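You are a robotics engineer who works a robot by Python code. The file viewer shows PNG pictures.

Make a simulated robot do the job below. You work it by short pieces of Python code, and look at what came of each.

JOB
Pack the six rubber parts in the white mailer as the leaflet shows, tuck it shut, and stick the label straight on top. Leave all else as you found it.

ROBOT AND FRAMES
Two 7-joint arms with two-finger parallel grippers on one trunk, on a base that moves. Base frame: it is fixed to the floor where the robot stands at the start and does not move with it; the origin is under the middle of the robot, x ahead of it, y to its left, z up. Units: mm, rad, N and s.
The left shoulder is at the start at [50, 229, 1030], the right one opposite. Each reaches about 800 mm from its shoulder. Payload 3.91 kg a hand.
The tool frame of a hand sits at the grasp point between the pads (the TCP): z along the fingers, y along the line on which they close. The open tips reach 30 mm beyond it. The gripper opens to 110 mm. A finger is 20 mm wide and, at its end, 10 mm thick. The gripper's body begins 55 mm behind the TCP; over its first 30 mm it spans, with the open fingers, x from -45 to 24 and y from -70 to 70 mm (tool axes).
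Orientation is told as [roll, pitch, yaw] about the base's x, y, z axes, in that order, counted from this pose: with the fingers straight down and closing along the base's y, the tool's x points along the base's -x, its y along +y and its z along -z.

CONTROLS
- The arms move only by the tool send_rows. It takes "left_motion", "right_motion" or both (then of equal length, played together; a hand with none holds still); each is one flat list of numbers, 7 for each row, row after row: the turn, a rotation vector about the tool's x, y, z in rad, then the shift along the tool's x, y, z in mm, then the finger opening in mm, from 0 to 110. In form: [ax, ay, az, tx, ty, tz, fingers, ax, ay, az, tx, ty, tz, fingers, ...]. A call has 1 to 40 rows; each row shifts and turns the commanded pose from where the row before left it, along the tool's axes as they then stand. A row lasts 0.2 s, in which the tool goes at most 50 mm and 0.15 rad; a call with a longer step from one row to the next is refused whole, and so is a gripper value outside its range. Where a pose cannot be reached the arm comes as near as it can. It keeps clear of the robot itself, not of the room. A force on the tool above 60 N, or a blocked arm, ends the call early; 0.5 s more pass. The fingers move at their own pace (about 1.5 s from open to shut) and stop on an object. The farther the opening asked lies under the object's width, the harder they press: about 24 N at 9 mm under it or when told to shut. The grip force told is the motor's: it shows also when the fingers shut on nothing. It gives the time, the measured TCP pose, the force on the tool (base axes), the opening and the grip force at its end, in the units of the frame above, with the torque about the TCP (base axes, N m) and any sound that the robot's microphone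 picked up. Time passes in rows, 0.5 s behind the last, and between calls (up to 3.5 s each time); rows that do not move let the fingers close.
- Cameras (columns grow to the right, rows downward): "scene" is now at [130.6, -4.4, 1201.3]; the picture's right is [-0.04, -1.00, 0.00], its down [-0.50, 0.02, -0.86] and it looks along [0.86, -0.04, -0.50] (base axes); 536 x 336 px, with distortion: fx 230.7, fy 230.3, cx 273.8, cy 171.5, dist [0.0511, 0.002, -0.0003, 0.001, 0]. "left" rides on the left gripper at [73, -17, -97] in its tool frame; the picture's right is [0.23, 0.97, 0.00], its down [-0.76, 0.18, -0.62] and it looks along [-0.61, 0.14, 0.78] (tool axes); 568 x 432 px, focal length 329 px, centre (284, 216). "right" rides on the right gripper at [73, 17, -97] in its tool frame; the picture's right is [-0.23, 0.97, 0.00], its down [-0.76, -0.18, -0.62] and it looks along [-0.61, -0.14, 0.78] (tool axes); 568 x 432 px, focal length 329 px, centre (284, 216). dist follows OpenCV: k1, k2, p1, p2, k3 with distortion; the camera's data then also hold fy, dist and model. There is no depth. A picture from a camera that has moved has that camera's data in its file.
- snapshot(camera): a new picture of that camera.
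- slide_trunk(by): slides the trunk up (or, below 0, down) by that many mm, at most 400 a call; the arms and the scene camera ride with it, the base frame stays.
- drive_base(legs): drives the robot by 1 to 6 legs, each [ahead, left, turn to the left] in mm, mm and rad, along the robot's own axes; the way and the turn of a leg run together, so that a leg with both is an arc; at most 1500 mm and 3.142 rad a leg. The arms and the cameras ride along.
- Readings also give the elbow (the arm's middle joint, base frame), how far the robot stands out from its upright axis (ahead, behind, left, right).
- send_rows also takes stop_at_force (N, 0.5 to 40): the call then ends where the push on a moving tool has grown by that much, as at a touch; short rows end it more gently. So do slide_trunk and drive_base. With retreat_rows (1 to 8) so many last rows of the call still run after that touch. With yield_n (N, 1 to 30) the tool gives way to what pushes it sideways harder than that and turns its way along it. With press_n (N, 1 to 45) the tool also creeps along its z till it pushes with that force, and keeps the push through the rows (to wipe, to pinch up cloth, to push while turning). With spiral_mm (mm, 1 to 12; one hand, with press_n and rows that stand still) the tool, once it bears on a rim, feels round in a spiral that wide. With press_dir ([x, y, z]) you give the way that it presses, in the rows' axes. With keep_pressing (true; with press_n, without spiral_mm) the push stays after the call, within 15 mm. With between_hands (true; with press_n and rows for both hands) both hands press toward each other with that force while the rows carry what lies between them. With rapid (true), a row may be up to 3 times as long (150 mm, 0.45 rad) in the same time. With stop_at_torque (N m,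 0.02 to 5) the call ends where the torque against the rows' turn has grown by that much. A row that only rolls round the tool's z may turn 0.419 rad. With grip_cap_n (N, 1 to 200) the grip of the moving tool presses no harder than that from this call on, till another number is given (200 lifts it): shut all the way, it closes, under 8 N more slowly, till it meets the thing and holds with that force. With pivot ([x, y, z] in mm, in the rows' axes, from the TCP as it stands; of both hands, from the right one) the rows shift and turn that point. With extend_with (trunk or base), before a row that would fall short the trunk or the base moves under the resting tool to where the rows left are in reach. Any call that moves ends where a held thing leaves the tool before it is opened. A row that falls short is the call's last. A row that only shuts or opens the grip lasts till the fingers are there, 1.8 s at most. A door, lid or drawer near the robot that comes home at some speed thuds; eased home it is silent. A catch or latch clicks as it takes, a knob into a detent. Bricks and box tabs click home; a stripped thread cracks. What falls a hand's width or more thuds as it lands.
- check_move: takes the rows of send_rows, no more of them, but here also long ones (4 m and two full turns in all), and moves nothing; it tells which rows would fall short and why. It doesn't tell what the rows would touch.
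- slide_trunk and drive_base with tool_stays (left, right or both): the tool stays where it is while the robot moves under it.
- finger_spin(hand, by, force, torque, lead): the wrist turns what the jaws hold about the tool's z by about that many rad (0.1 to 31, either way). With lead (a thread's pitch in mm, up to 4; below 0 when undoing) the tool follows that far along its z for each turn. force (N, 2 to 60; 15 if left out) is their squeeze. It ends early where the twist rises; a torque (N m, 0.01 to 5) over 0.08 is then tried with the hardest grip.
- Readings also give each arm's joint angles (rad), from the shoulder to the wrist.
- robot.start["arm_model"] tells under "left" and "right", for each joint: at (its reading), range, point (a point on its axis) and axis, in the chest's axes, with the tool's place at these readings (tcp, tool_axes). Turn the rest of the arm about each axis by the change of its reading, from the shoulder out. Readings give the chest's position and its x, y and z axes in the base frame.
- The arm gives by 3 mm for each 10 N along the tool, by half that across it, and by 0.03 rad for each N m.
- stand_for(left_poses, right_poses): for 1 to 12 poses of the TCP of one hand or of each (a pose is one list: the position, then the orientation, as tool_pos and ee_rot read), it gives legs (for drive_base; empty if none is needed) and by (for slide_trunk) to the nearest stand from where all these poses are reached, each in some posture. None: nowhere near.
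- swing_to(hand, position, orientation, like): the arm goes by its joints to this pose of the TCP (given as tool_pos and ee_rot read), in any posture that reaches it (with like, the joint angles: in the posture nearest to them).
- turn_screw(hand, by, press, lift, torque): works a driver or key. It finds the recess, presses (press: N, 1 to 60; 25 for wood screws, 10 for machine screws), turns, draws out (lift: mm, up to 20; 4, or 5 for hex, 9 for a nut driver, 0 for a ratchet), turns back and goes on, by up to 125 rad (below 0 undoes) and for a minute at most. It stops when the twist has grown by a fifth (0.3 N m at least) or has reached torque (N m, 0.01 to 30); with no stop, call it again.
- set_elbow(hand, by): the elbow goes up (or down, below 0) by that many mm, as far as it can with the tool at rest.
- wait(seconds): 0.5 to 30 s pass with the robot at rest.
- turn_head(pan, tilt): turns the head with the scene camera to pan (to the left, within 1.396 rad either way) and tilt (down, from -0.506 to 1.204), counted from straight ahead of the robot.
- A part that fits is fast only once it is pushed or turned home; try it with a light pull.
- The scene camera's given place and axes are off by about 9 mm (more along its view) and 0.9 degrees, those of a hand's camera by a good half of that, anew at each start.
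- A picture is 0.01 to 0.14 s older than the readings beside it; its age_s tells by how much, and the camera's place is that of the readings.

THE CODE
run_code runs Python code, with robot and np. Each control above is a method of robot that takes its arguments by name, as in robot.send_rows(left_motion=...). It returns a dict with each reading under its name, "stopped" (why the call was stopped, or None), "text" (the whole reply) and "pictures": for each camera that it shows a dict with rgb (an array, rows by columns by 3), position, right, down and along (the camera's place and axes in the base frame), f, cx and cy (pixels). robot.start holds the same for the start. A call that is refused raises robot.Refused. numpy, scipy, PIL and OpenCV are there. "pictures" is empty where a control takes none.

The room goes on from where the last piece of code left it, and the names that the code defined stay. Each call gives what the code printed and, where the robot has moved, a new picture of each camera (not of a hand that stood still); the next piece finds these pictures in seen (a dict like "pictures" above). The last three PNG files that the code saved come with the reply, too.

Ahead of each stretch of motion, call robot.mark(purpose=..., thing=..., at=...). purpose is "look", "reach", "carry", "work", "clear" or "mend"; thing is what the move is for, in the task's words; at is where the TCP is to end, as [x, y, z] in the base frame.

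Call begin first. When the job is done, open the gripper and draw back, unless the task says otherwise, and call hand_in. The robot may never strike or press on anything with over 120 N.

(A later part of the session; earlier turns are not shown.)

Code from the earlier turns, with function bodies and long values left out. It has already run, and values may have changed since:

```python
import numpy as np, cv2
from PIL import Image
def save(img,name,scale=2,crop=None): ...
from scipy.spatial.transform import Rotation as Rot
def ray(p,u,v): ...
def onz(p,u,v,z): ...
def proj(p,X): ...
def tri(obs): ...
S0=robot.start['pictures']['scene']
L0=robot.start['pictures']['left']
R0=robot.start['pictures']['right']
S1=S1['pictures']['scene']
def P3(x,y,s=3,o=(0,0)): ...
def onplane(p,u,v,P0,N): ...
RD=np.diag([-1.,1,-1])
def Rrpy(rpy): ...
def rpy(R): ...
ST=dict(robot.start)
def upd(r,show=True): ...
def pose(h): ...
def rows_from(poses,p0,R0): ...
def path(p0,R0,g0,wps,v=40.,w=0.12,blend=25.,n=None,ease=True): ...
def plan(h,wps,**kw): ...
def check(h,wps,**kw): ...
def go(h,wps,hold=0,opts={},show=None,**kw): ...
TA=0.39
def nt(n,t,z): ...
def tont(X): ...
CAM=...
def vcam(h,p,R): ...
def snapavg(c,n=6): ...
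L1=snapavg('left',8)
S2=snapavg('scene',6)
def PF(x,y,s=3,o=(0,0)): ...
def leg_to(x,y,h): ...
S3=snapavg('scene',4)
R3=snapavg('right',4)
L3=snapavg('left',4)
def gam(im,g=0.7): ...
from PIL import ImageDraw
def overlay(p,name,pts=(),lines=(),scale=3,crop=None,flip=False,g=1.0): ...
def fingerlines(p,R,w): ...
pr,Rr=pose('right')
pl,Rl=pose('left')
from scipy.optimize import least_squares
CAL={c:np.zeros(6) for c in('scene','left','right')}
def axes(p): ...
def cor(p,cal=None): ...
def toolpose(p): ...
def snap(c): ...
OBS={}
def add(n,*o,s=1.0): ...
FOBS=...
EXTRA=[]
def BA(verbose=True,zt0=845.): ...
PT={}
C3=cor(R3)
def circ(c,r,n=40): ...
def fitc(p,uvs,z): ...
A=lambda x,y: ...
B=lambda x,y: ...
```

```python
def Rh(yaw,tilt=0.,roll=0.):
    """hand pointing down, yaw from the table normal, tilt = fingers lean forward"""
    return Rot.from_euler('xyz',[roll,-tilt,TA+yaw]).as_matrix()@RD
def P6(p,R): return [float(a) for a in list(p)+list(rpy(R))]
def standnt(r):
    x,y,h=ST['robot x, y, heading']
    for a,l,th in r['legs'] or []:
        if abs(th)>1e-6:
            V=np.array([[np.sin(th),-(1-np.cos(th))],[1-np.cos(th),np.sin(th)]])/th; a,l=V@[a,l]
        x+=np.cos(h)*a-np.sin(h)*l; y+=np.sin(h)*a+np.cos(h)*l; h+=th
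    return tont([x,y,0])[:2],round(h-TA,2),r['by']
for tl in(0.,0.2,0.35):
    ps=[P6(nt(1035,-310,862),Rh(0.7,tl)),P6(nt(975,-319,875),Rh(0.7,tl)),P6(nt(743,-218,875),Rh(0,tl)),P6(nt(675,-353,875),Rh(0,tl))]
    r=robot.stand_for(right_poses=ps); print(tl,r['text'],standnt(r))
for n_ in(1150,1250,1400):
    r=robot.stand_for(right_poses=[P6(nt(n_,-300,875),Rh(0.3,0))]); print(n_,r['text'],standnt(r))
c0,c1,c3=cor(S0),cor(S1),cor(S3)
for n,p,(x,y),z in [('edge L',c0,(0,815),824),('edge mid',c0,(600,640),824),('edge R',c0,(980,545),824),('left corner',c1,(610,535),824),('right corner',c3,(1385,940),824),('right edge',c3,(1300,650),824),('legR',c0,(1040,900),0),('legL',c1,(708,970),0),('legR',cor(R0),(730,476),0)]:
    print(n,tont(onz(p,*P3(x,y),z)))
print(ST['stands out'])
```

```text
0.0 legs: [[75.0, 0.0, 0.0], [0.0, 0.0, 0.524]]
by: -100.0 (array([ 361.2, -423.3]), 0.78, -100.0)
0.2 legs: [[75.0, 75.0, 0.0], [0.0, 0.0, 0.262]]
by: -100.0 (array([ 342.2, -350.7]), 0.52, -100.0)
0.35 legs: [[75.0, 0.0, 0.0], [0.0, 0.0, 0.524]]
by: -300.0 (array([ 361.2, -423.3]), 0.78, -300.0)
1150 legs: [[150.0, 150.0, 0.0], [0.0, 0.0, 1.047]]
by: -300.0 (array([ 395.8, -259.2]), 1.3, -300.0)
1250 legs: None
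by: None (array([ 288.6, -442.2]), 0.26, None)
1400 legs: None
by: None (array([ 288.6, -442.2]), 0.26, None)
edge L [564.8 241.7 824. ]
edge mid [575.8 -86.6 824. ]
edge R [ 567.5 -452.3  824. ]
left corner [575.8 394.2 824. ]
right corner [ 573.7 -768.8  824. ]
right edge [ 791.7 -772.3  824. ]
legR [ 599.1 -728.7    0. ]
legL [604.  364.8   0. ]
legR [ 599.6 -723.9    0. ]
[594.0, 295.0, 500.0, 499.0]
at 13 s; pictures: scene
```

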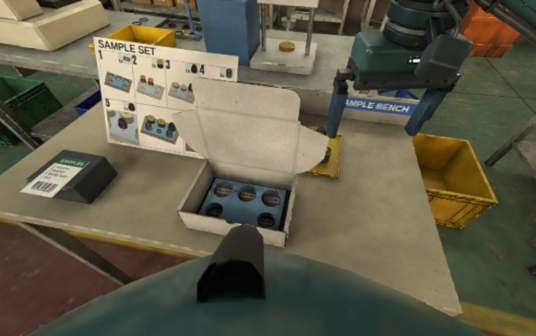

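```python
AM=robot.start['arm_model']
def FK(h,q,chest,hd):
    m=AM[h]; R=np.eye(3); t=np.zeros(3); pts=[];axs=[]
    for i in range(7):
        p=R@np.array(m['point'][i])+t; a=R@np.array(m['axis'][i]); a/=np.linalg.norm(a); pts.append(p);axs.append(a)
        Q=Rot.from_rotvec(a*(q[i]-m['at'][i])).as_matrix(); R=Q@R; t=Q@(t-p)+p
    C=Rot.from_euler('z',hd).as_matrix()
    T=np.array(m['tool_axes']).T
    return C@(R@np.array(m['tcp'])+t)+chest, C@R@T, np.array(pts)@C.T+chest, np.array(axs)@C.T
def cur(h): return np.array(ST[h+'_joint angles']),np.array(ST['chest position']),ST['robot x, y, heading'][2]
for h in('left','right'):
    p,R,pts,ax=FK(h,*cur(h)); print(p,ST[h+'_tool_pos'],np.round(rpy(R),3).tolist(),pts[3],ST[h+'_elbow'])
def IK(h,p,R,q0,chest,hd,qref=None,kn=0.0,it=60):
    lim=np.array(AM[h]['range']); q=np.array(q0,float)
    for i in range(it):
        pp,RR,pts,ax=FK(h,q,chest,hd)
        e=np.r_[(p-pp)/300,Rot.from_matrix(R@RR.T).as_rotvec()]
        J=np.r_[np.cross(ax,pp-pts).T/300,ax.T]
        Ji=J.T@np.linalg.inv(J@J.T+1e-3*np.eye(6)); dq=Ji@e
        if qref is not None: dq+=(np.eye(7)-np.linalg.pinv(J)@J)@(kn*(qref-q))
        q=np.clip(q+dq/max(1,np.abs(dq).max()/0.3),lim[:,0],lim[:,1])
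        if np.linalg.norm(e)<1e-4 and (qref is None or np.abs(dq).max()<1e-3): break
    return q,np.linalg.norm(e[:3])*300,np.linalg.norm(e[3:])
# lid point cloud (table frame)
def lidcloud():
    P=[]
    for t in np.arange(-405,-165,8):
        for z in np.arange(824,1134,8): P.append(nt(795,t,z))
    for t in np.arange(-467,-405,8):
        for z in np.arange(930,1050,8): P.append(nt(793,t,z));P.append(nt(793,-575-t,z))
    return np.array(P)
LID=lidcloud()
def segd(P,a,b):
    d=b-a; s=np.clip((P-a)@d/(d@d),0,1); return np.linalg.norm(P-a-np.outer(s,d),axis=1).min()
def armclear(h,q,chest,hd,P=None):
    P=LID if P is None else P
    p,R,pts,ax=FK(h,q,chest,hd)
    return dict(upper=round(segd(P,pts[1],pts[3])-60),fore=round(segd(P,pts[3],pts[5])-50),wrist=round(segd(P,pts[5]-35*ax[5],pts[5]+35*ax[5])-45),
       hand=round(segd(P,pts[5],p-100*R[:,2])-48),body=round(segd(P,p+R@[-10,-55,-85],p+R@[-10,55,-85])-38),cam=round(np.linalg.norm(P-(p+R@(CAM[h][0]+[8,0,-10])),axis=1).min()-32))
def sim(h,wps,q0,chest,hd,verbose=True,P=None):
    q=np.array(q0); p,R,_,_=FK(h,q,chest,hd)
    for w in wps:
        worst={}
        for pp,RR,g in path(p,R,0,[(w[0],w[1],0)],ease=False):
            q,e1,e2=IK(h,pp,RR,q,chest,hd)
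            for k,v in armclear(h,q,chest,hd,P).items(): worst[k]=min(worst.get(k,1e9),v)
        p,R=w[0],w[1]
        if verbose: print(tont(p),'err %.0f %.2f'%(e1,e2),np.round(q,2).tolist(),'elbow',tont(FK(h,q,chest,hd)[2][3]),worst)
    return q
tl=0.2
seq=[(nt(850,-540,1080),Rh(0.7,tl)),(nt(927,-430,960),Rh(0.7,tl)),(nt(927,-395,875),Rh(0.7,tl)),(nt(975,-319,930),Rh(0.7,tl)),(nt(975,-319,875),Rh(0.7,tl)),(nt(1035,-310,862),Rh(0.7,tl)),(nt(950,-420,980),Rh(0.7,tl)),(nt(880,-600,1000),Rh(0.5,tl)),(nt(690,-600,1000),Rh(0.2,tl)),(nt(690,-300,980),Rh(0,tl)),(nt(743,-218,875),Rh(0,tl)),(nt(743,-353,875),Rh(0,tl)),(nt(675,-353,875),Rh(0,tl))]
for n_,t_,h_,z_ in[(360,-440,0.78,1170),(360,-480,0.8,1219),(370,-480,0.8,1120)]:
    print(n_,t_,h_,z_); sim('right',seq,cur('right')[0],nt(n_,t_,z_),TA+h_)
```

```text
[ 719.5  238.4 1291.1] [716.4, 241.0, 1289.9] [0.009, -0.681, 0.917] [ 373.4  199.7 1330.8] [368.3, 199.4, 1329.2]
[ 842.5 -213.5 1155.7] [841.5, -210.8, 1155.5] [0.001, 0.001, 0.646] [ 923.4 -472.  1215. ] [924.4, -467.9, 1212.8]
360 -440 0.78 1170
[ 850. -540. 1080.] err 0 0.00 [1.31, 1.91, -0.97, 2.32, -1.37, 1.59, -2.61] elbow [ 709.  -836.2 1203.5] {'upper': 108, 'fore': 66, 'wrist': 112, 'hand': 19, 'body': 12, 'cam': 81}
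[ 927. -430.  960.] err 0 0.00 [1.11, 1.43, -1.15, 2.01, -1.77, 1.4, -2.48] elbow [ 812.5 -742.6 1149.9] {'upper': 187, 'fore': 66, 'wrist': 37, 'hand': 63, 'body': 30, 'cam': 17}
[ 927. -395.  875.] err 0 0.00 [1.0, 1.27, -1.25, 1.9, -1.94, 1.25, -2.41] elbow [ 828.9 -706.9 1115.6] {'upper': 160, 'fore': 46, 'wrist': 24, 'hand': 56, 'body': 53, 'cam': 14}
[ 975. -319.  930.] err 0 0.00 [1.18, 1.02, -1.2, 1.61, -1.89, 1.45, -2.51] elbow [ 854.6 -629.7 1108.1] {'upper': 109, 'fore': 60, 'wrist': 40, 'hand': 71, 'body': 69, 'cam': 30}
[ 975. -319.  875.] err 0 0.00 [1.09, 0.99, -1.24, 1.56, -1.94, 1.33, -2.51] elbow [ 850.8 -627.1 1089.9] {'upper': 101, 'fore': 61, 'wrist': 73, 'hand': 103, 'body': 101, 'cam': 60}
[1035. -310.  862.] err 0 0.00 [1.12, 0.88, -1.23, 1.23, -1.91, 1.28, -2.72] elbow [ 854.2 -591.3 1084.1] {'upper': 73, 'fore': 69, 'wrist': 104, 'hand': 133, 'body': 131, 'cam': 90}
[ 950. -420.  980.] err 0 0.00 [1.17, 1.37, -1.13, 1.91, -1.74, 1.47, -2.54] elbow [ 821.9 -727.5 1146.7] {'upper': 100, 'fore': 82, 'wrist': 58, 'hand': 88, 'body': 76, 'cam': 42}
[ 880. -600. 1000.] err 0 0.00 [1.14, 2.1, -1.24, 2.27, -1.53, 1.22, -2.64] elbow [ 664.  -852.  1234.2] {'upper': 198, 'fore': 90, 'wrist': 63, 'hand': 79, 'body': 50, 'cam': 40}
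[ 690. -600. 1000.] err 125 0.33 [1.67, 2.57, -1.46, 2.51, -1.59, 1.56, -2.29] elbow [ 510.7 -874.  1147.2] {'upper': 227, 'fore': 158, 'wrist': 148, 'hand': 107, 'body': 60, 'cam': 142}
[ 690. -300.  980.] err 0 0.00 [1.55, 0.67, -1.56, 2.31, -1.72, 1.73, -0.74] elbow [ 862.7 -514.9 1164.7] {'upper': 65, 'fore': -3, 'wrist': 20, 'hand': 3, 'body': -14, 'cam': 62}
[ 743. -218.  875.] err 0 0.00 [1.38, 0.53, -1.7, 1.87, -1.96, 1.51, -0.98] elbow [ 848.6 -476.8 1115.3] {'upper': 24, 'fore': -49, 'wrist': 16, 'hand': 24, 'body': 19, 'cam': 121}
[ 743. -353.  875.] err 0 0.00 [1.36, 0.94, -1.78, 2.31, -2.08, 1.5, -0.92] elbow [ 862.  -601.7 1124.7] {'upper': 37, 'fore': -48, 'wrist': 17, 'hand': 24, 'body': 19, 'cam': 121}
[ 675. -353.  875.] err 0 0.00 [1.31, 0.77, -1.79, 2.42, -2.12, 1.61, -0.66] elbow [ 859.8 -550.5 1104.8] {'upper': 55, 'fore': 0, 'wrist': 54, 'hand': 58, 'body': 53, 'cam': 155}
360 -480 0.8 1219
[ 850. -540. 1080.] err 0 0.00 [1.19, 1.82, -1.05, 2.36, -1.52, 1.45, -2.47] elbow [ 740.7 -853.7 1251. ] {'upper': 162, 'fore': 117, 'wrist': 138, 'hand': 49, 'body': 32, 'cam': 108}
[ 927. -430.  960.] err 0 0.00 [1.03, 1.31, -1.19, 1.94, -1.88, 1.34, -2.41] elbow [ 831.7 -746.2 1175.2] {'upper': 217, 'fore': 66, 'wrist': 38, 'hand': 63, 'body': 30, 'cam': 17}
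[ 927. -395.  875.] err 0 0.00 [0.93, 1.13, -1.28, 1.77, -2.03, 1.2, -2.36] elbow [ 840.4 -705.1 1134.9] {'upper': 182, 'fore': 50, 'wrist': 25, 'hand': 56, 'body': 53, 'cam': 14}
[ 975. -319.  930.] err 0 0.00 [1.12, 0.9, -1.23, 1.48, -1.96, 1.37, -2.49] elbow [ 857.  -629.9 1135. ] {'upper': 132, 'fore': 64, 'wrist': 40, 'hand': 71, 'body': 69, 'cam': 30}
[ 975. -319.  875.] err 0 0.00 [1.04, 0.86, -1.26, 1.4, -2.01, 1.25, -2.5] elbow [ 851.1 -623.5 1114.8] {'upper': 118, 'fore': 66, 'wrist': 72, 'hand': 103, 'body': 101, 'cam': 60}
[1035. -310.  862.] err 0 0.00 [1.08, 0.74, -1.25, 1.04, -1.95, 1.19, -2.74] elbow [ 849.7 -583.3 1111. ] {'upper': 85, 'fore': 72, 'wrist': 104, 'hand': 133, 'body': 131, 'cam': 90}
[ 950. -420.  980.] err 0 0.00 [1.09, 1.27, -1.17, 1.85, -1.84, 1.39, -2.47] elbow [ 838.  -733.2 1174.9] {'upper': 118, 'fore': 88, 'wrist': 58, 'hand': 88, 'body': 76, 'cam': 42}
[ 880. -600. 1000.] err 0 0.00 [0.99, 1.98, -1.27, 2.28, -1.69, 1.09, -2.45] elbow [ 709.7 -868.1 1281.7] {'upper': 231, 'fore': 90, 'wrist': 64, 'hand': 79, 'body': 50, 'cam': 40}
[ 690. -600. 1000.] err 209 0.49 [1.03, 2.57, -1.53, 2.51, -1.99, 1.01, -1.94] elbow [ 543.3 -886.4 1346.9] {'upper': 262, 'fore': 158, 'wrist': 153, 'hand': 107, 'body': 60, 'cam': 142}
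[ 690. -300.  980.] err 0 0.00 [1.14, 0.56, -1.32, 2.16, -2.02, 1.91, -0.86] elbow [ 839.9 -528.1 1109.6] {'upper': 42, 'fore': -6, 'wrist': 23, 'hand': 5, 'body': -12, 'cam': 57}
[ 743. -218.  875.] err 0 0.00 [1.07, 0.43, -1.43, 1.66, -2.21, 1.62, -1.13] elbow [ 816.1 -496.9 1080.9] {'upper': -6, 'fore': -35, 'wrist': 14, 'hand': 24, 'body': 19, 'cam': 121}
[ 743. -353.  875.] err 0 0.00 [0.96, 0.82, -1.46, 2.13, -2.27, 1.6, -1.03] elbow [ 842.1 -619.1 1091.7] {'upper': 18, 'fore': -30, 'wrist': 14, 'hand': 24, 'body': 19, 'cam': 121}
[ 675. -353.  875.] err 0 0.00 [0.92, 0.68, -1.51, 2.22, -2.33, 1.73, -0.84] elbow [ 828.8 -584.8 1066.1] {'upper': 65, 'fore': -2, 'wrist': 51, 'hand': 58, 'body': 53, 'cam': 155}
370 -480 0.8 1120
[ 850. -540. 1080.] err 0 0.00 [1.42, 1.68, -0.84, 2.27, -1.3, 1.85, -2.41] elbow [ 779.  -832.1 1136.1] {'upper': 104, 'fore': 41, 'wrist': 78, 'hand': -10, 'body': -20, 'cam': 68}
[ 927. -430.  960.] err 0 0.00 [1.21, 1.33, -1.07, 2.0, -1.73, 1.59, -2.4] elbow [ 844.3 -745.9 1096. ] {'upper': 174, 'fore': 66, 'wrist': 38, 'hand': 63, 'body': 30, 'cam': 17}
[ 927. -395.  875.] err 0 0.00 [1.08, 1.2, -1.17, 1.92, -1.9, 1.43, -2.34] elbow [ 853.4 -716.7 1066. ] {'upper': 155, 'fore': 49, 'wrist': 25, 'hand': 56, 'body': 53, 'cam': 14}
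[ 975. -319.  930.] err 0 0.00 [1.26, 0.93, -1.14, 1.58, -1.88, 1.59, -2.46] elbow [ 874.  -631.1 1067.3] {'upper': 102, 'fore': 62, 'wrist': 40, 'hand': 71, 'body': 69, 'cam': 30}
[ 975. -319.  875.] err 0 0.00 [1.17, 0.93, -1.18, 1.56, -1.93, 1.47, -2.46] elbow [ 869.9 -633.9 1048.3] {'upper': 101, 'fore': 67, 'wrist': 72, 'hand': 103, 'body': 101, 'cam': 60}
[1035. -310.  862.] err 0 0.00 [1.2, 0.83, -1.18, 1.25, -1.93, 1.42, -2.67] elbow [ 870.9 -602.9 1046.3] {'upper': 78, 'fore': 77, 'wrist': 103, 'hand': 133, 'body': 131, 'cam': 90}
[ 950. -420.  980.] err 0 0.00 [1.26, 1.26, -1.05, 1.89, -1.72, 1.65, -2.46] elbow [ 852.5 -728.5 1095.8] {'upper': 101, 'fore': 88, 'wrist': 58, 'hand': 88, 'body': 76, 'cam': 42}
[ 880. -600. 1000.] err 0 0.00 [1.24, 2.01, -1.08, 2.3, -1.46, 1.46, -2.51] elbow [ 701.8 -880.8 1166. ] {'upper': 184, 'fore': 90, 'wrist': 64, 'hand': 79, 'body': 50, 'cam': 40}
[ 690. -600. 1000.] err 132 0.43 [1.53, 2.52, -0.88, 2.51, -1.08, 1.57, -2.09] elbow [ 537.3 -911.9 1141.9] {'upper': 214, 'fore': 158, 'wrist': 151, 'hand': 107, 'body': 60, 'cam': 142}
[ 690. -300.  980.] err 0 0.00 [1.42, 0.52, -1.25, 2.18, -1.68, 2.0, -0.75] elbow [ 860.  -501.  1083.3] {'upper': 12, 'fore': -26, 'wrist': 45, 'hand': 35, 'body': 10, 'cam': 104}
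[ 743. -218.  875.] err 0 0.00 [1.28, 0.44, -1.42, 1.79, -1.99, 1.76, -1.05] elbow [ 844.7 -483.7 1041.4] {'upper': -23, 'fore': -50, 'wrist': 15, 'hand': 24, 'body': 19, 'cam': 121}
[ 743. -353.  875.] err 0 0.00 [1.21, 0.83, -1.41, 2.28, -1.99, 1.76, -0.95] elbow [ 870.4 -603.8 1044.2] {'upper': 2, 'fore': -48, 'wrist': 16, 'hand': 24, 'body': 19, 'cam': 121}
[ 675. -353.  875.] err 0 0.00 [1.19, 0.65, -1.44, 2.37, -1.99, 1.87, -0.69] elbow [ 860.3 -551.5 1025.3] {'upper': 35, 'fore': -32, 'wrist': 54, 'hand': 58, 'body': 53, 'cam': 155}
at 13 s; pictures: none, as the robot has not moved
```

```python
q=sim('left',[(np.array([552.2,261.8,1101.1]),Rrpy([0.008,-0.679,0.273]))],robot.start['left_joint angles'],np.array([1,0.5,1030.]),0.)
print('actual [2.051, 0.801, -1.527, 1.646, -1.82, 1.628, -2.077]')
def swivel(h,p,R,q0,chest,hd,steps=40,ds=0.08):
    q,e1,e2=IK(h,p,R,q0,chest,hd); out=[]
    if e1>2: return out
    lim=np.array(AM[h]['range'])
    for sg in(1,-1):
        qq=q.copy(); prev=None
        for i in range(steps):
            pp,RR,pts,ax=FK(h,qq,chest,hd); J=np.r_[np.cross(ax,pp-pts).T/300,ax.T]; nv=np.linalg.svd(J)[2][-1]
            if prev is None: nv=nv*sg*np.sign(nv[0] or 1)
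            elif nv@prev<0: nv=-nv
            prev=nv; qq=qq+nv*ds*2
            if (qq<lim[:,0]).any() or (qq>lim[:,1]).any(): break
            qq,e1,e2=IK(h,p,R,qq,chest,hd,it=5); out.append((sg*(i+1),qq.copy()))
    return sorted(out+[(0,q)],key=lambda a:a[0])
for st in[(360,-480,0.6,1170),(360,-480,0.8,1170)]:
  ch=nt(st[0],st[1],st[3]);hd=TA+st[2]
  for p,R in[(nt(743,-218,875),Rh(0,0.4)),(nt(1035,-310,865),Rh(0.9,0.4))]:
    print(st,tont(p))
    for k,q in swivel('right',p,R,cur('right')[0],ch,hd,steps=16)[::3]:
        print('  ',k,np.round(q,2).tolist(),tont(FK('right',q,ch,hd)[2][3]),armclear('right',q,ch,hd))
```

```text
[ 610.3   32.2 1101.1] err 0 0.00 [1.92, 0.79, -1.34, 1.65, -1.91, 1.72, -2.11] elbow [ 413.1  301.6 1114.1] {'upper': 503, 'fore': 342, 'wrist': 344, 'hand': 269, 'body': 245, 'cam': 323}
actual [2.051, 0.801, -1.527, 1.646, -1.82, 1.628, -2.077]
(360, -480, 0.6, 1170) [ 743. -218.  875.]
   -6 [0.82, 0.03, -1.07, 1.57, -2.81, 1.96, -1.51] [ 718.  -502.2  964.7] {'upper': 23, 'fore': 30, 'wrist': 49, 'hand': 43, 'body': 36, 'cam': 136}
   -3 [1.01, 0.11, -1.3, 1.57, -2.53, 1.87, -1.3] [ 758.1 -502.4 1010.1] {'upper': -10, 'fore': -6, 'wrist': 50, 'hand': 43, 'body': 36, 'cam': 136}
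   0 [1.23, 0.14, -1.55, 1.57, -2.27, 1.71, -1.13] [ 784.7 -495.1 1066.4] {'upper': -22, 'fore': -20, 'wrist': 52, 'hand': 43, 'body': 36, 'cam': 136}
   3 [1.45, 0.11, -1.82, 1.57, -2.04, 1.52, -1.0] [ 793.3 -480.2 1129. ] {'upper': 15, 'fore': -16, 'wrist': 54, 'hand': 43, 'body': 36, 'cam': 136}
   6 [1.67, 0.03, -2.08, 1.57, -1.81, 1.29, -0.92] [ 781.2 -458.5 1191.6] {'upper': 24, 'fore': 0, 'wrist': 55, 'hand': 43, 'body': 36, 'cam': 136}
   9 [1.87, -0.11, -2.32, 1.57, -1.58, 1.05, -0.89] [ 747.8 -432.1 1246. ] {'upper': 70, 'fore': 38, 'wrist': 56, 'hand': 43, 'body': 36, 'cam': 136}
   12 [2.02, -0.29, -2.53, 1.57, -1.33, 0.81, -0.92] [ 698.1 -405.1 1283.6] {'upper': 123, 'fore': 65, 'wrist': 55, 'hand': 43, 'body': 36, 'cam': 136}
(360, -480, 0.6, 1170) [1035. -310.  865.]
   0 [1.16, 0.55, -1.21, 1.04, -2.0, 1.11, -2.98] [ 822.3 -616.9 1066. ] {'upper': 94, 'fore': 59, 'wrist': 119, 'hand': 146, 'body': 144, 'cam': 122}
   3 [1.33, 0.57, -1.56, 1.04, -1.77, 0.97, -2.93] [ 833.3 -617.  1104.5] {'upper': 107, 'fore': 70, 'wrist': 118, 'hand': 146, 'body': 144, 'cam': 122}
   6 [1.49, 0.55, -1.91, 1.04, -1.53, 0.82, -2.91] [ 838.1 -607.2 1142.2] {'upper': 117, 'fore': 79, 'wrist': 118, 'hand': 146, 'body': 144, 'cam': 122}
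   9 [1.64, 0.48, -2.23, 1.04, -1.25, 0.68, -2.95] [ 836.7 -588.6 1176.2] {'upper': 125, 'fore': 86, 'wrist': 118, 'hand': 146, 'body': 144, 'cam': 122}
(360, -480, 0.8, 1170) [ 743. -218.  875.]
   -4 [0.89, 0.32, -1.16, 1.76, -2.57, 1.97, -1.24] [ 783.5 -489.2  988.2] {'upper': -36, 'fore': -32, 'wrist': 50, 'hand': 43, 'body': 36, 'cam': 136}
   -1 [1.11, 0.38, -1.42, 1.76, -2.34, 1.83, -1.06] [ 814.5 -481.1 1042.4] {'upper': -37, 'fore': -48, 'wrist': 53, 'hand': 43, 'body': 36, 'cam': 136}
   2 [1.35, 0.39, -1.7, 1.76, -2.13, 1.65, -0.92] [ 829.8 -466.5 1103.3] {'upper': 9, 'fore': -45, 'wrist': 55, 'hand': 43, 'body': 36, 'cam': 136}
   5 [1.59, 0.33, -1.98, 1.76, -1.95, 1.44, -0.81] [ 826.6 -445.8 1167.2] {'upper': 4, 'fore': -37, 'wrist': 58, 'hand': 43, 'body': 36, 'cam': 136}
   8 [1.8, 0.2, -2.24, 1.76, -1.76, 1.2, -0.74] [ 802.5 -419.7 1228.7] {'upper': 41, 'fore': 4, 'wrist': 59, 'hand': 43, 'body': 36, 'cam': 136}
   11 [1.98, 0.02, -2.48, 1.76, -1.57, 0.94, -0.71] [ 757.  -390.9 1279.8] {'upper': 92, 'fore': 40, 'wrist': 60, 'hand': 43, 'body': 36, 'cam': 136}
(360, -480, 0.8, 1170) [1035. -310.  865.]
   -5 [0.75, 0.73, -0.59, 1.32, -2.28, 1.32, -3.0] [ 823.4 -616.8 1007.2] {'upper': 88, 'fore': 58, 'wrist': 119, 'hand': 146, 'body': 144, 'cam': 122}
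   -2 [0.92, 0.85, -0.93, 1.32, -2.09, 1.18, -2.9] [ 843.6 -631.  1048.3] {'upper': 102, 'fore': 74, 'wrist': 118, 'hand': 146, 'body': 144, 'cam': 122}
   1 [1.13, 0.92, -1.29, 1.32, -1.93, 1.04, -2.82] [ 857.2 -634.  1087.9] {'upper': 113, 'fore': 84, 'wrist': 117, 'hand': 146, 'body': 144, 'cam': 122}
   4 [1.36, 0.93, -1.66, 1.32, -1.78, 0.91, -2.78] [ 865.6 -628.5 1125.5] {'upper': 122, 'fore': 93, 'wrist': 116, 'hand': 146, 'body': 144, 'cam': 122}
   7 [1.58, 0.9, -2.02, 1.32, -1.61, 0.76, -2.75] [ 869.5 -615.1 1162.6] {'upper': 130, 'fore': 100, 'wrist': 116, 'hand': 146, 'body': 144, 'cam': 122}
   10 [1.76, 0.81, -2.36, 1.32, -1.4, 0.61, -2.77] [ 868.2 -592.7 1199.1] {'upper': 137, 'fore': 103, 'wrist': 116, 'hand': 146, 'body': 144, 'cam': 122}
at 13 s; pictures: none, as the robot has not moved
```

```python
LN=np.array([tont(p) for p in LID[::3]])
def elb(S,W,phi):
    d=W-S;L=np.linalg.norm(d)
    if L>598: return None
    a=(311**2-300**2+L*L)/(2*L); hh=np.sqrt(311**2-a*a); u=d/L; o=np.cross(u,[0,0,1.]);o/=np.linalg.norm(o); up=np.cross(o,u)
    return S+a*u+hh*(np.cos(phi)*o+np.sin(phi)*up)
def clr(S,T,yaw,tl,phis=(-0.2,0.1,0.4)):
    z=np.array([np.sin(tl)*np.cos(yaw),np.sin(tl)*np.sin(yaw),-np.cos(tl)]); W=np.array(T,float)-190*z; c=1e9
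    for ph in phis:
        E=elb(S,W,ph)
        if E is None: return -999
        c=min(c,segd(LN,S,E)-55,segd(LN,E,W)-48)
    return c
picks={'mA':(975,-319,875),'mB':(927,-395,875),'st':(1018,-461,860),'bM':(1010,-389,870),'bR':(938,-479,870),'bo':(1035,-310,860)}
places={'mA':(743,-218,875),'mB':(743,-285,875),'st':(743,-353,860),'bM':(675,-218,870),'bR':(675,-353,870),'bo':(675,-285,875)}
res=[]
for sn in range(420,580,20):
  for st_ in range(-780,-560,20):
    for sz in(1080,1150,1220,1280):
        S=np.array([sn,st_,sz],float); per={}
        for k in picks:
            best=(-999,0,0)
            for tl in(0.3,0.45):
                c2=clr(S,places[k],0,tl)
                for yaw in(0.6,1.0):
                    c=min(c2,clr(S,picks[k],yaw,tl))
                    if c>best[0]: best=(round(c),tl,yaw)
            per[k]=best
        res.append((min(v[0] for v in per.values()),sn,st_,sz,per))
res.sort(key=lambda a:-a[0])
for a in res[:12]: print(a)
```

```text
(25, 480, -580, 1280, {'mA': (25, 0.45, 0.6), 'mB': (28, 0.45, 1.0), 'st': (39, 0.45, 1.0), 'bM': (37, 0.45, 1.0), 'bR': (58, 0.45, 1.0), 'bo': (27, 0.45, 0.6)})
(25, 520, -700, 1220, {'mA': (31, 0.45, 1.0), 'mB': (25, 0.45, 1.0), 'st': (30, 0.45, 0.6), 'bM': (53, 0.45, 0.6), 'bR': (51, 0.45, 1.0), 'bo': (40, 0.45, 0.6)})
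(24, 480, -640, 1220, {'mA': (28, 0.45, 1.0), 'mB': (31, 0.45, 1.0), 'st': (44, 0.45, 0.6), 'bM': (42, 0.45, 1.0), 'bR': (65, 0.45, 1.0), 'bo': (24, 0.45, 0.6)})
(23, 460, -580, 1220, {'mA': (23, 0.45, 1.0), 'mB': (29, 0.45, 1.0), 'st': (49, 0.45, 1.0), 'bM': (32, 0.3, 0.6), 'bR': (68, 0.45, 1.0), 'bo': (23, 0.45, 1.0)})
(23, 500, -660, 1220, {'mA': (23, 0.45, 1.0), 'mB': (24, 0.45, 1.0), 'st': (36, 0.45, 0.6), 'bM': (39, 0.45, 1.0), 'bR': (54, 0.45, 1.0), 'bo': (42, 0.45, 1.0)})
(22, 500, -620, 1280, {'mA': (24, 0.45, 1.0), 'mB': (22, 0.45, 1.0), 'st': (33, 0.45, 0.6), 'bM': (40, 0.45, 1.0), 'bR': (55, 0.45, 1.0), 'bo': (40, 0.45, 0.6)})
(22, 540, -720, 1220, {'mA': (32, 0.45, 0.6), 'mB': (22, 0.45, 1.0), 'st': (24, 0.45, 1.0), 'bM': (56, 0.45, 1.0), 'bR': (45, 0.45, 1.0), 'bo': (44, 0.45, 1.0)})
(21, 480, -660, 1150, {'mA': (23, 0.45, 1.0), 'mB': (21, 0.45, 1.0), 'st': (34, 0.45, 1.0), 'bM': (25, 0.45, 1.0), 'bR': (51, 0.45, 1.0), 'bo': (29, 0.45, 1.0)})
(21, 480, -620, 1220, {'mA': (21, 0.45, 0.6), 'mB': (28, 0.45, 1.0), 'st': (42, 0.45, 0.6), 'bM': (32, 0.45, 1.0), 'bR': (61, 0.45, 1.0), 'bo': (34, 0.45, 1.0)})
(20, 520, -660, 1280, {'mA': (28, 0.45, 1.0), 'mB': (20, 0.45, 1.0), 'st': (30, 0.45, 0.6), 'bM': (49, 0.45, 0.6), 'bR': (56, 0.45, 1.0), 'bo': (42, 0.45, 0.6)})
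(20, 560, -740, 1220, {'mA': (35, 0.45, 1.0), 'mB': (20, 0.45, 0.6), 'st': (20, 0.45, 0.6), 'bM': (63, 0.45, 1.0), 'bR': (42, 0.45, 0.6), 'bo': (45, 0.45, 0.6)})
(19, 500, -700, 1150, {'mA': (30, 0.45, 1.0), 'mB': (19, 0.45, 1.0), 'st': (27, 0.45, 1.0), 'bM': (36, 0.45, 0.6), 'bR': (45, 0.45, 1.0), 'bo': (33, 0.45, 1.0)})
at 13 s; pictures: none, as the robot has not moved
```

```python
tgt=nt(332,-491,0); hd=TA+0.55
robot.mark(purpose="reach",thing="rubber mount",at=list(nt(744,-443,1155)))
upd(robot.drive_base(legs=[leg_to(tgt[0],tgt[1],hd)]))
upd(robot.turn_head(pan=-0.3,tilt=0.85),False)
print(tont(ST['right_tool_pos']),tont(ST['chest position']),ST['robot x, y, heading'][2]-TA)
S4=snapavg('scene',4);R4=snapavg('right',4)
save(gam(R4['rgb'][::-1,::-1]),'b.png',3)
tl=0.45
seq=[(nt(790,-550,1120),Rh(0.7,0.25)),(nt(880,-500,1020),Rh(0.8,0.4)),(nt(945,-350,960),Rh(0.7,tl)),(nt(972,-321,880),Rh(0.7,tl)),(nt(965,-335,960),Rh(0.7,tl)),(nt(890,-520,1030),Rh(0.7,tl)),(nt(795,-560,1060),Rh(0.5,tl)),(nt(705,-500,1040),Rh(0.2,tl)),(nt(700,-300,980),Rh(0,tl)),(nt(738,-218,940),Rh(0,tl)),(nt(738,-218,880),Rh(0,tl))]
q=sim('right',seq,*cur('right'))
```

```text
time_s: 14.3
left_tool_pos: [607.2, 269.6, 1289.9]
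left_ee_rot: [0.006, -0.682, 1.217]
left_contact_force: [-0.3, 0.0, 0.4]
left_wrist_torque: [0.0, 0.03, -0.02]
left_gripper_width: 109.9
left_gripper_force: 0.1
left_joint angles: [2.073, 0.801, -1.552, 1.644, -1.806, 1.618, -2.077]
right_tool_pos: [857.2, -127.5, 1153.7]
right_ee_rot: [0.0, -0.002, 0.943]
right_contact_force: [-0.1, -0.7, -0.6]
right_wrist_torque: [-0.01, -0.01, 0.0]
right_gripper_width: 109.7
right_gripper_force: 0.1
right_joint angles: [1.513, 0.761, -1.059, 2.032, -1.389, 2.009, -1.841]
robot x, y, heading: [492.6, -326.0, 0.942]
chest position: [493.4, -329.5, 1218.1]
[ 744.5 -443.8 1153.7] [ 331.2 -492.4 1218.1] 0.5519999999999999
[ 790. -550. 1120.] err 0 0.00 [1.31, 1.31, -0.94, 2.3, -1.55, 1.73, -2.33] elbow [ 729.6 -863.  1204.6] {'upper': 256, 'fore': 173, 'wrist': 175, 'hand': 95, 'body': 84, 'cam': 165}
[ 880. -500. 1020.] err 0 0.00 [1.09, 1.2, -1.09, 2.04, -1.92, 1.33, -2.58] elbow [ 742.7 -839.9 1166.8] {'upper': 305, 'fore': 116, 'wrist': 107, 'hand': 63, 'body': 31, 'cam': 82}
[ 945. -350.  960.] err 0 0.00 [1.13, 0.66, -1.19, 1.5, -2.18, 1.27, -2.5] elbow [ 786.2 -688.  1116.6] {'upper': 173, 'fore': 32, 'wrist': 3, 'hand': 35, 'body': 18, 'cam': -2}
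[ 972. -321.  880.] err 0 0.00 [1.07, 0.5, -1.23, 1.17, -2.23, 1.08, -2.61] elbow [ 775.5 -641.2 1088.6] {'upper': 121, 'fore': 17, 'wrist': 19, 'hand': 48, 'body': 64, 'cam': 25}
[ 965. -335.  960.] err 0 0.00 [1.16, 0.6, -1.19, 1.37, -2.17, 1.25, -2.57] elbow [ 788.1 -666.4 1118.8] {'upper': 133, 'fore': 30, 'wrist': 30, 'hand': 59, 'body': 75, 'cam': 36}
[ 890. -520. 1030.] err 0 0.00 [1.07, 1.27, -1.05, 2.07, -1.94, 1.3, -2.51] elbow [ 731.  -857.  1174.5] {'upper': 188, 'fore': 44, 'wrist': 17, 'hand': 49, 'body': 32, 'cam': 11}
[ 795. -560. 1060.] err 0 0.00 [1.08, 1.47, -1.01, 2.48, -1.93, 1.43, -2.09] elbow [ 694.5 -897.9 1205.3] {'upper': 324, 'fore': 146, 'wrist': 144, 'hand': 83, 'body': 50, 'cam': 111}
[ 705. -500. 1040.] err 29 0.12 [1.1, 0.93, -1.13, 2.51, -2.12, 1.98, -1.32] elbow [ 773.4 -767.7 1134.6] {'upper': 249, 'fore': 138, 'wrist': 122, 'hand': 85, 'body': 60, 'cam': 143}
[ 700. -300.  980.] err 0 0.00 [1.2, 0.24, -1.42, 1.9, -2.3, 1.96, -1.1] elbow [ 765.9 -558.1 1109.2] {'upper': 56, 'fore': 52, 'wrist': 109, 'hand': 88, 'body': 81, 'cam': 180}
[ 738. -218.  940.] err 0 0.00 [1.21, 0.06, -1.47, 1.45, -2.37, 1.75, -1.27] elbow [ 740.4 -506.5 1109.4] {'upper': 34, 'fore': 31, 'wrist': 65, 'hand': 53, 'body': 45, 'cam': 145}
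[ 738. -218.  880.] err 0 0.00 [1.12, 0.04, -1.54, 1.36, -2.44, 1.63, -1.26] elbow [ 728.4 -507.9 1084.1] {'upper': 27, 'fore': 32, 'wrist': 65, 'hand': 53, 'body': 45, 'cam': 145}
at 15 s; pictures: scene, right, left, b.png
```

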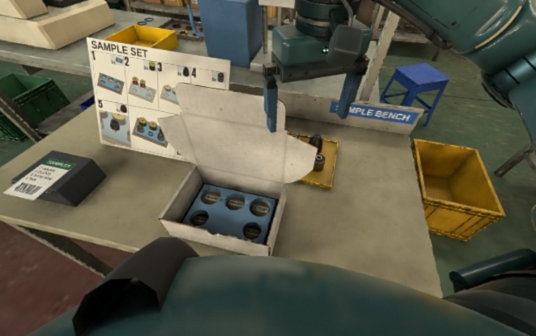

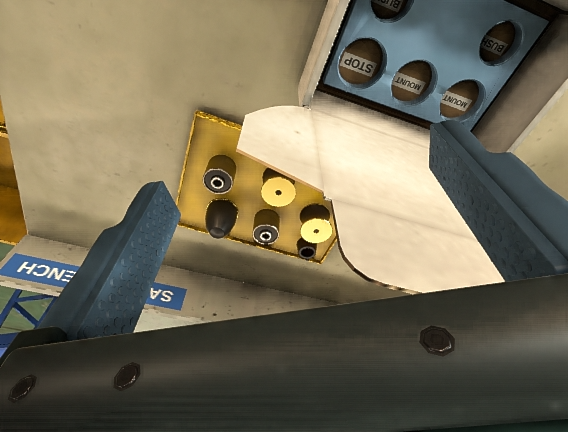

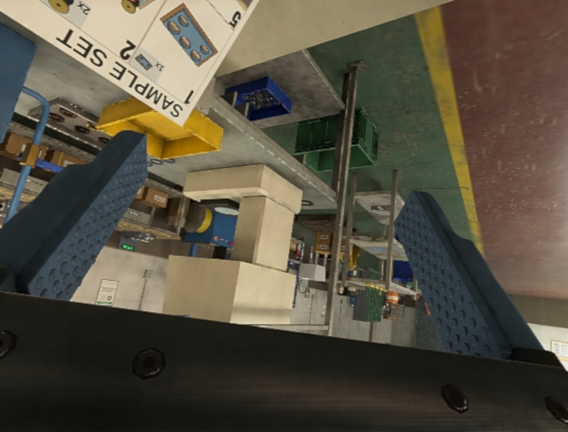

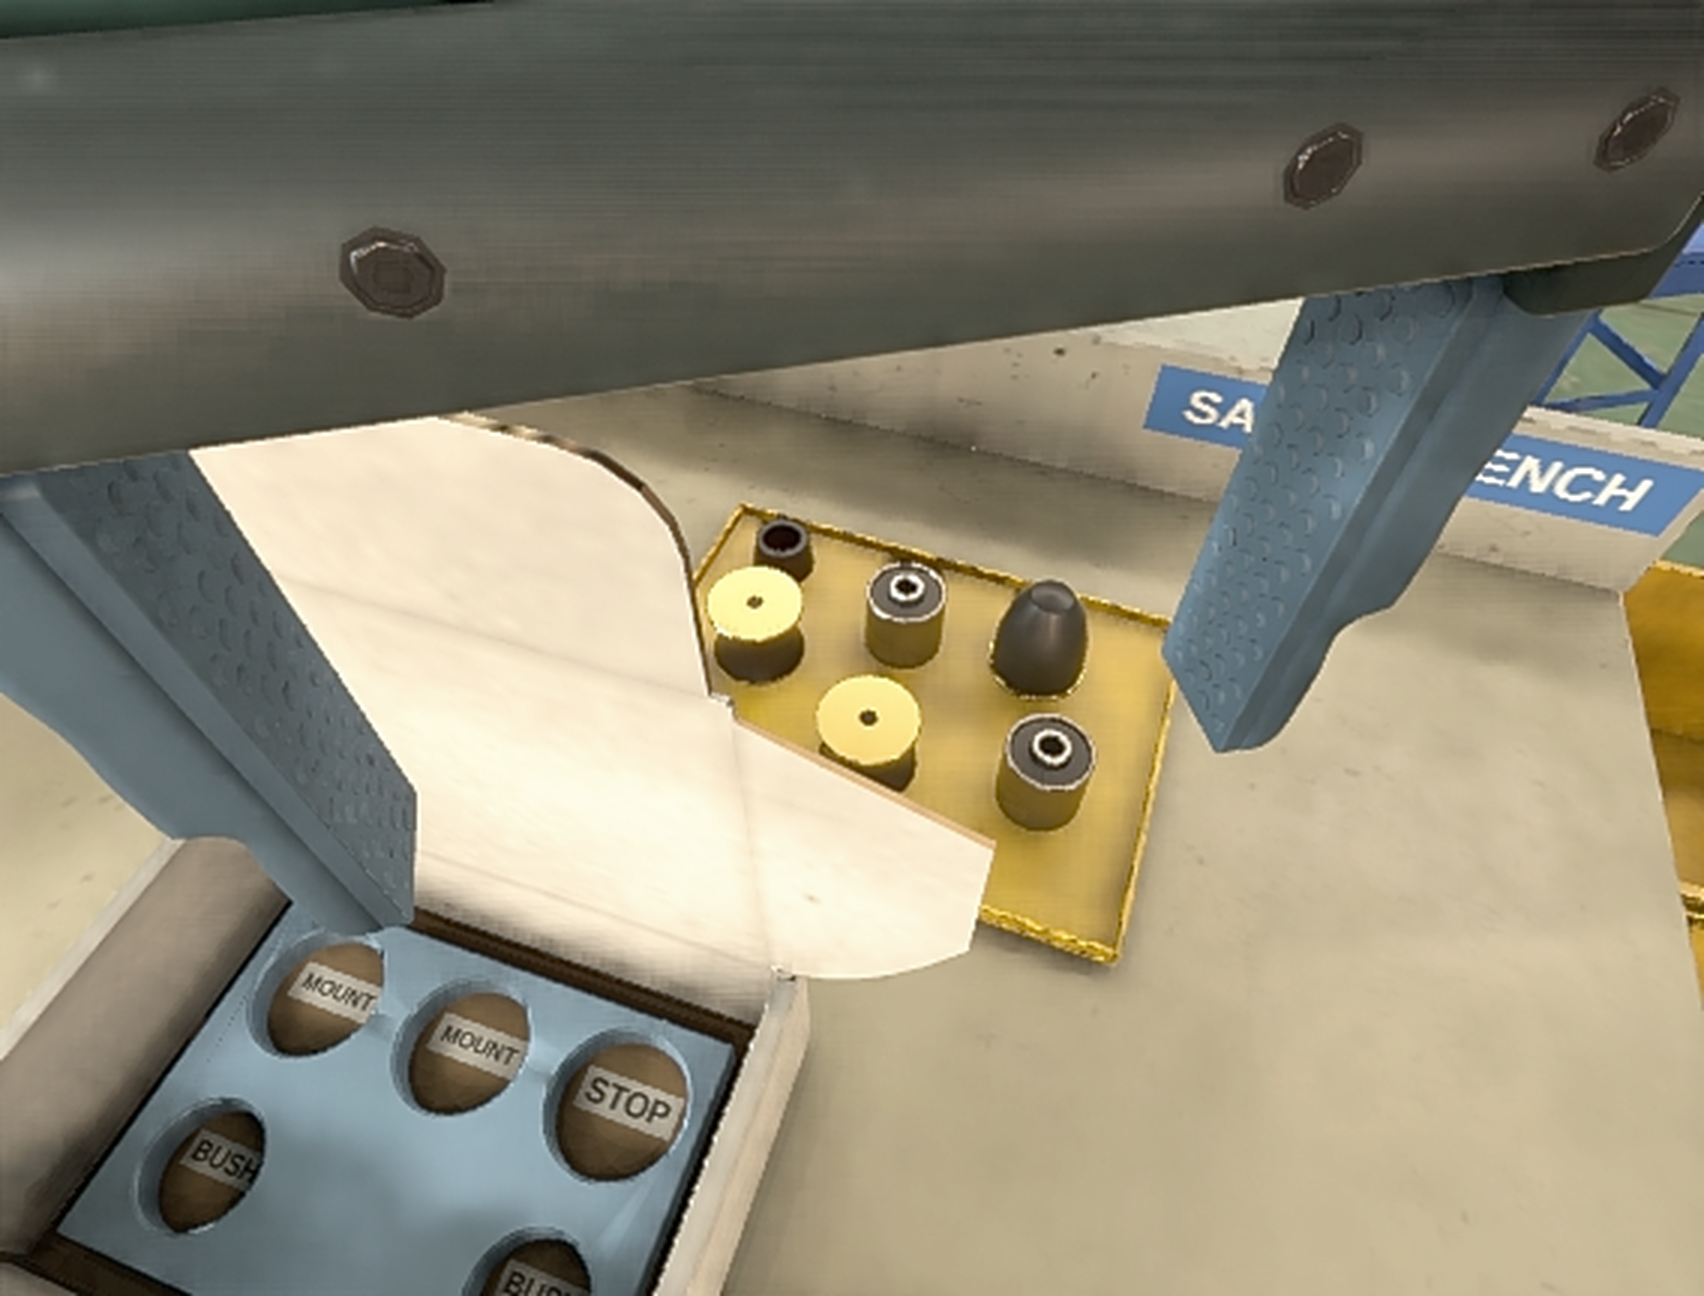

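```python
wps=[(nt(800,-545,1110),Rh(0.7,0.2),100),(nt(885,-520,1030),Rh(0.85,0.35),85),(nt(915,-450,975),Rh(0.9,0.4),72)]
sim('right',wps,*cur('right')); r=check('right',wps)
if 'every row' in r['text']:
    robot.mark(purpose="reach",thing="rubber mount",at=list(nt(927,-395,877)))
    go('right',wps)
    print(tont(ST['right_tool_pos']),tont(ST['right_elbow']),armclear('right',*cur('right')))
    R5=snapavg('right',4)
    save(gam(R5['rgb'][::-1,::-1]),'b.png',3)
```

```text
[ 800. -545. 1110.] err 0 0.00 [1.3, 1.27, -0.97, 2.24, -1.57, 1.75, -2.35] elbow [ 738.1 -852.2 1199.7] {'upper': 255, 'fore': 169, 'wrist': 171, 'hand': 91, 'body': 76, 'cam': 161}
[ 885. -520. 1030.] err 0 0.00 [1.11, 1.24, -1.07, 2.01, -1.82, 1.37, -2.71] elbow [ 737.5 -848.9 1174.7] {'upper': 312, 'fore': 139, 'wrist': 127, 'hand': 85, 'body': 49, 'cam': 108}
[ 915. -450.  975.] err 0 0.00 [1.07, 1.0, -1.14, 1.8, -1.98, 1.26, -2.74] elbow [ 764.9 -789.8 1137.8] {'upper': 267, 'fore': 79, 'wrist': 58, 'hand': 54, 'body': 27, 'cam': 41}
10 every row is in reach
time_s: 18.2
right_tool_pos: [1017.3, -68.8, 977.2]
right_ee_rot: [-0.003, -0.397, 1.289]
right_contact_force: [-0.1, 0.4, -1.0]
right_wrist_torque: [0.03, 0.0, 0.01]
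right_gripper_width: 71.5
right_gripper_force: 0.0
right_joint angles: [1.225, 1.033, -1.34, 1.803, -1.925, 1.183, -2.7]
right joints allow a turn about the tool's z of: [6.283, -0.349]
robot x, y, heading: [492.8, -326.1, 0.942]
chest position: [493.3, -328.5, 1218.6]
[ 914.8 -450.4  977.2] [ 770.1 -791.8 1163.6] {'upper': 274, 'fore': 78, 'wrist': 58, 'hand': 54, 'body': 28, 'cam': 40}
at 18 s; pictures: scene, right, b.png
```

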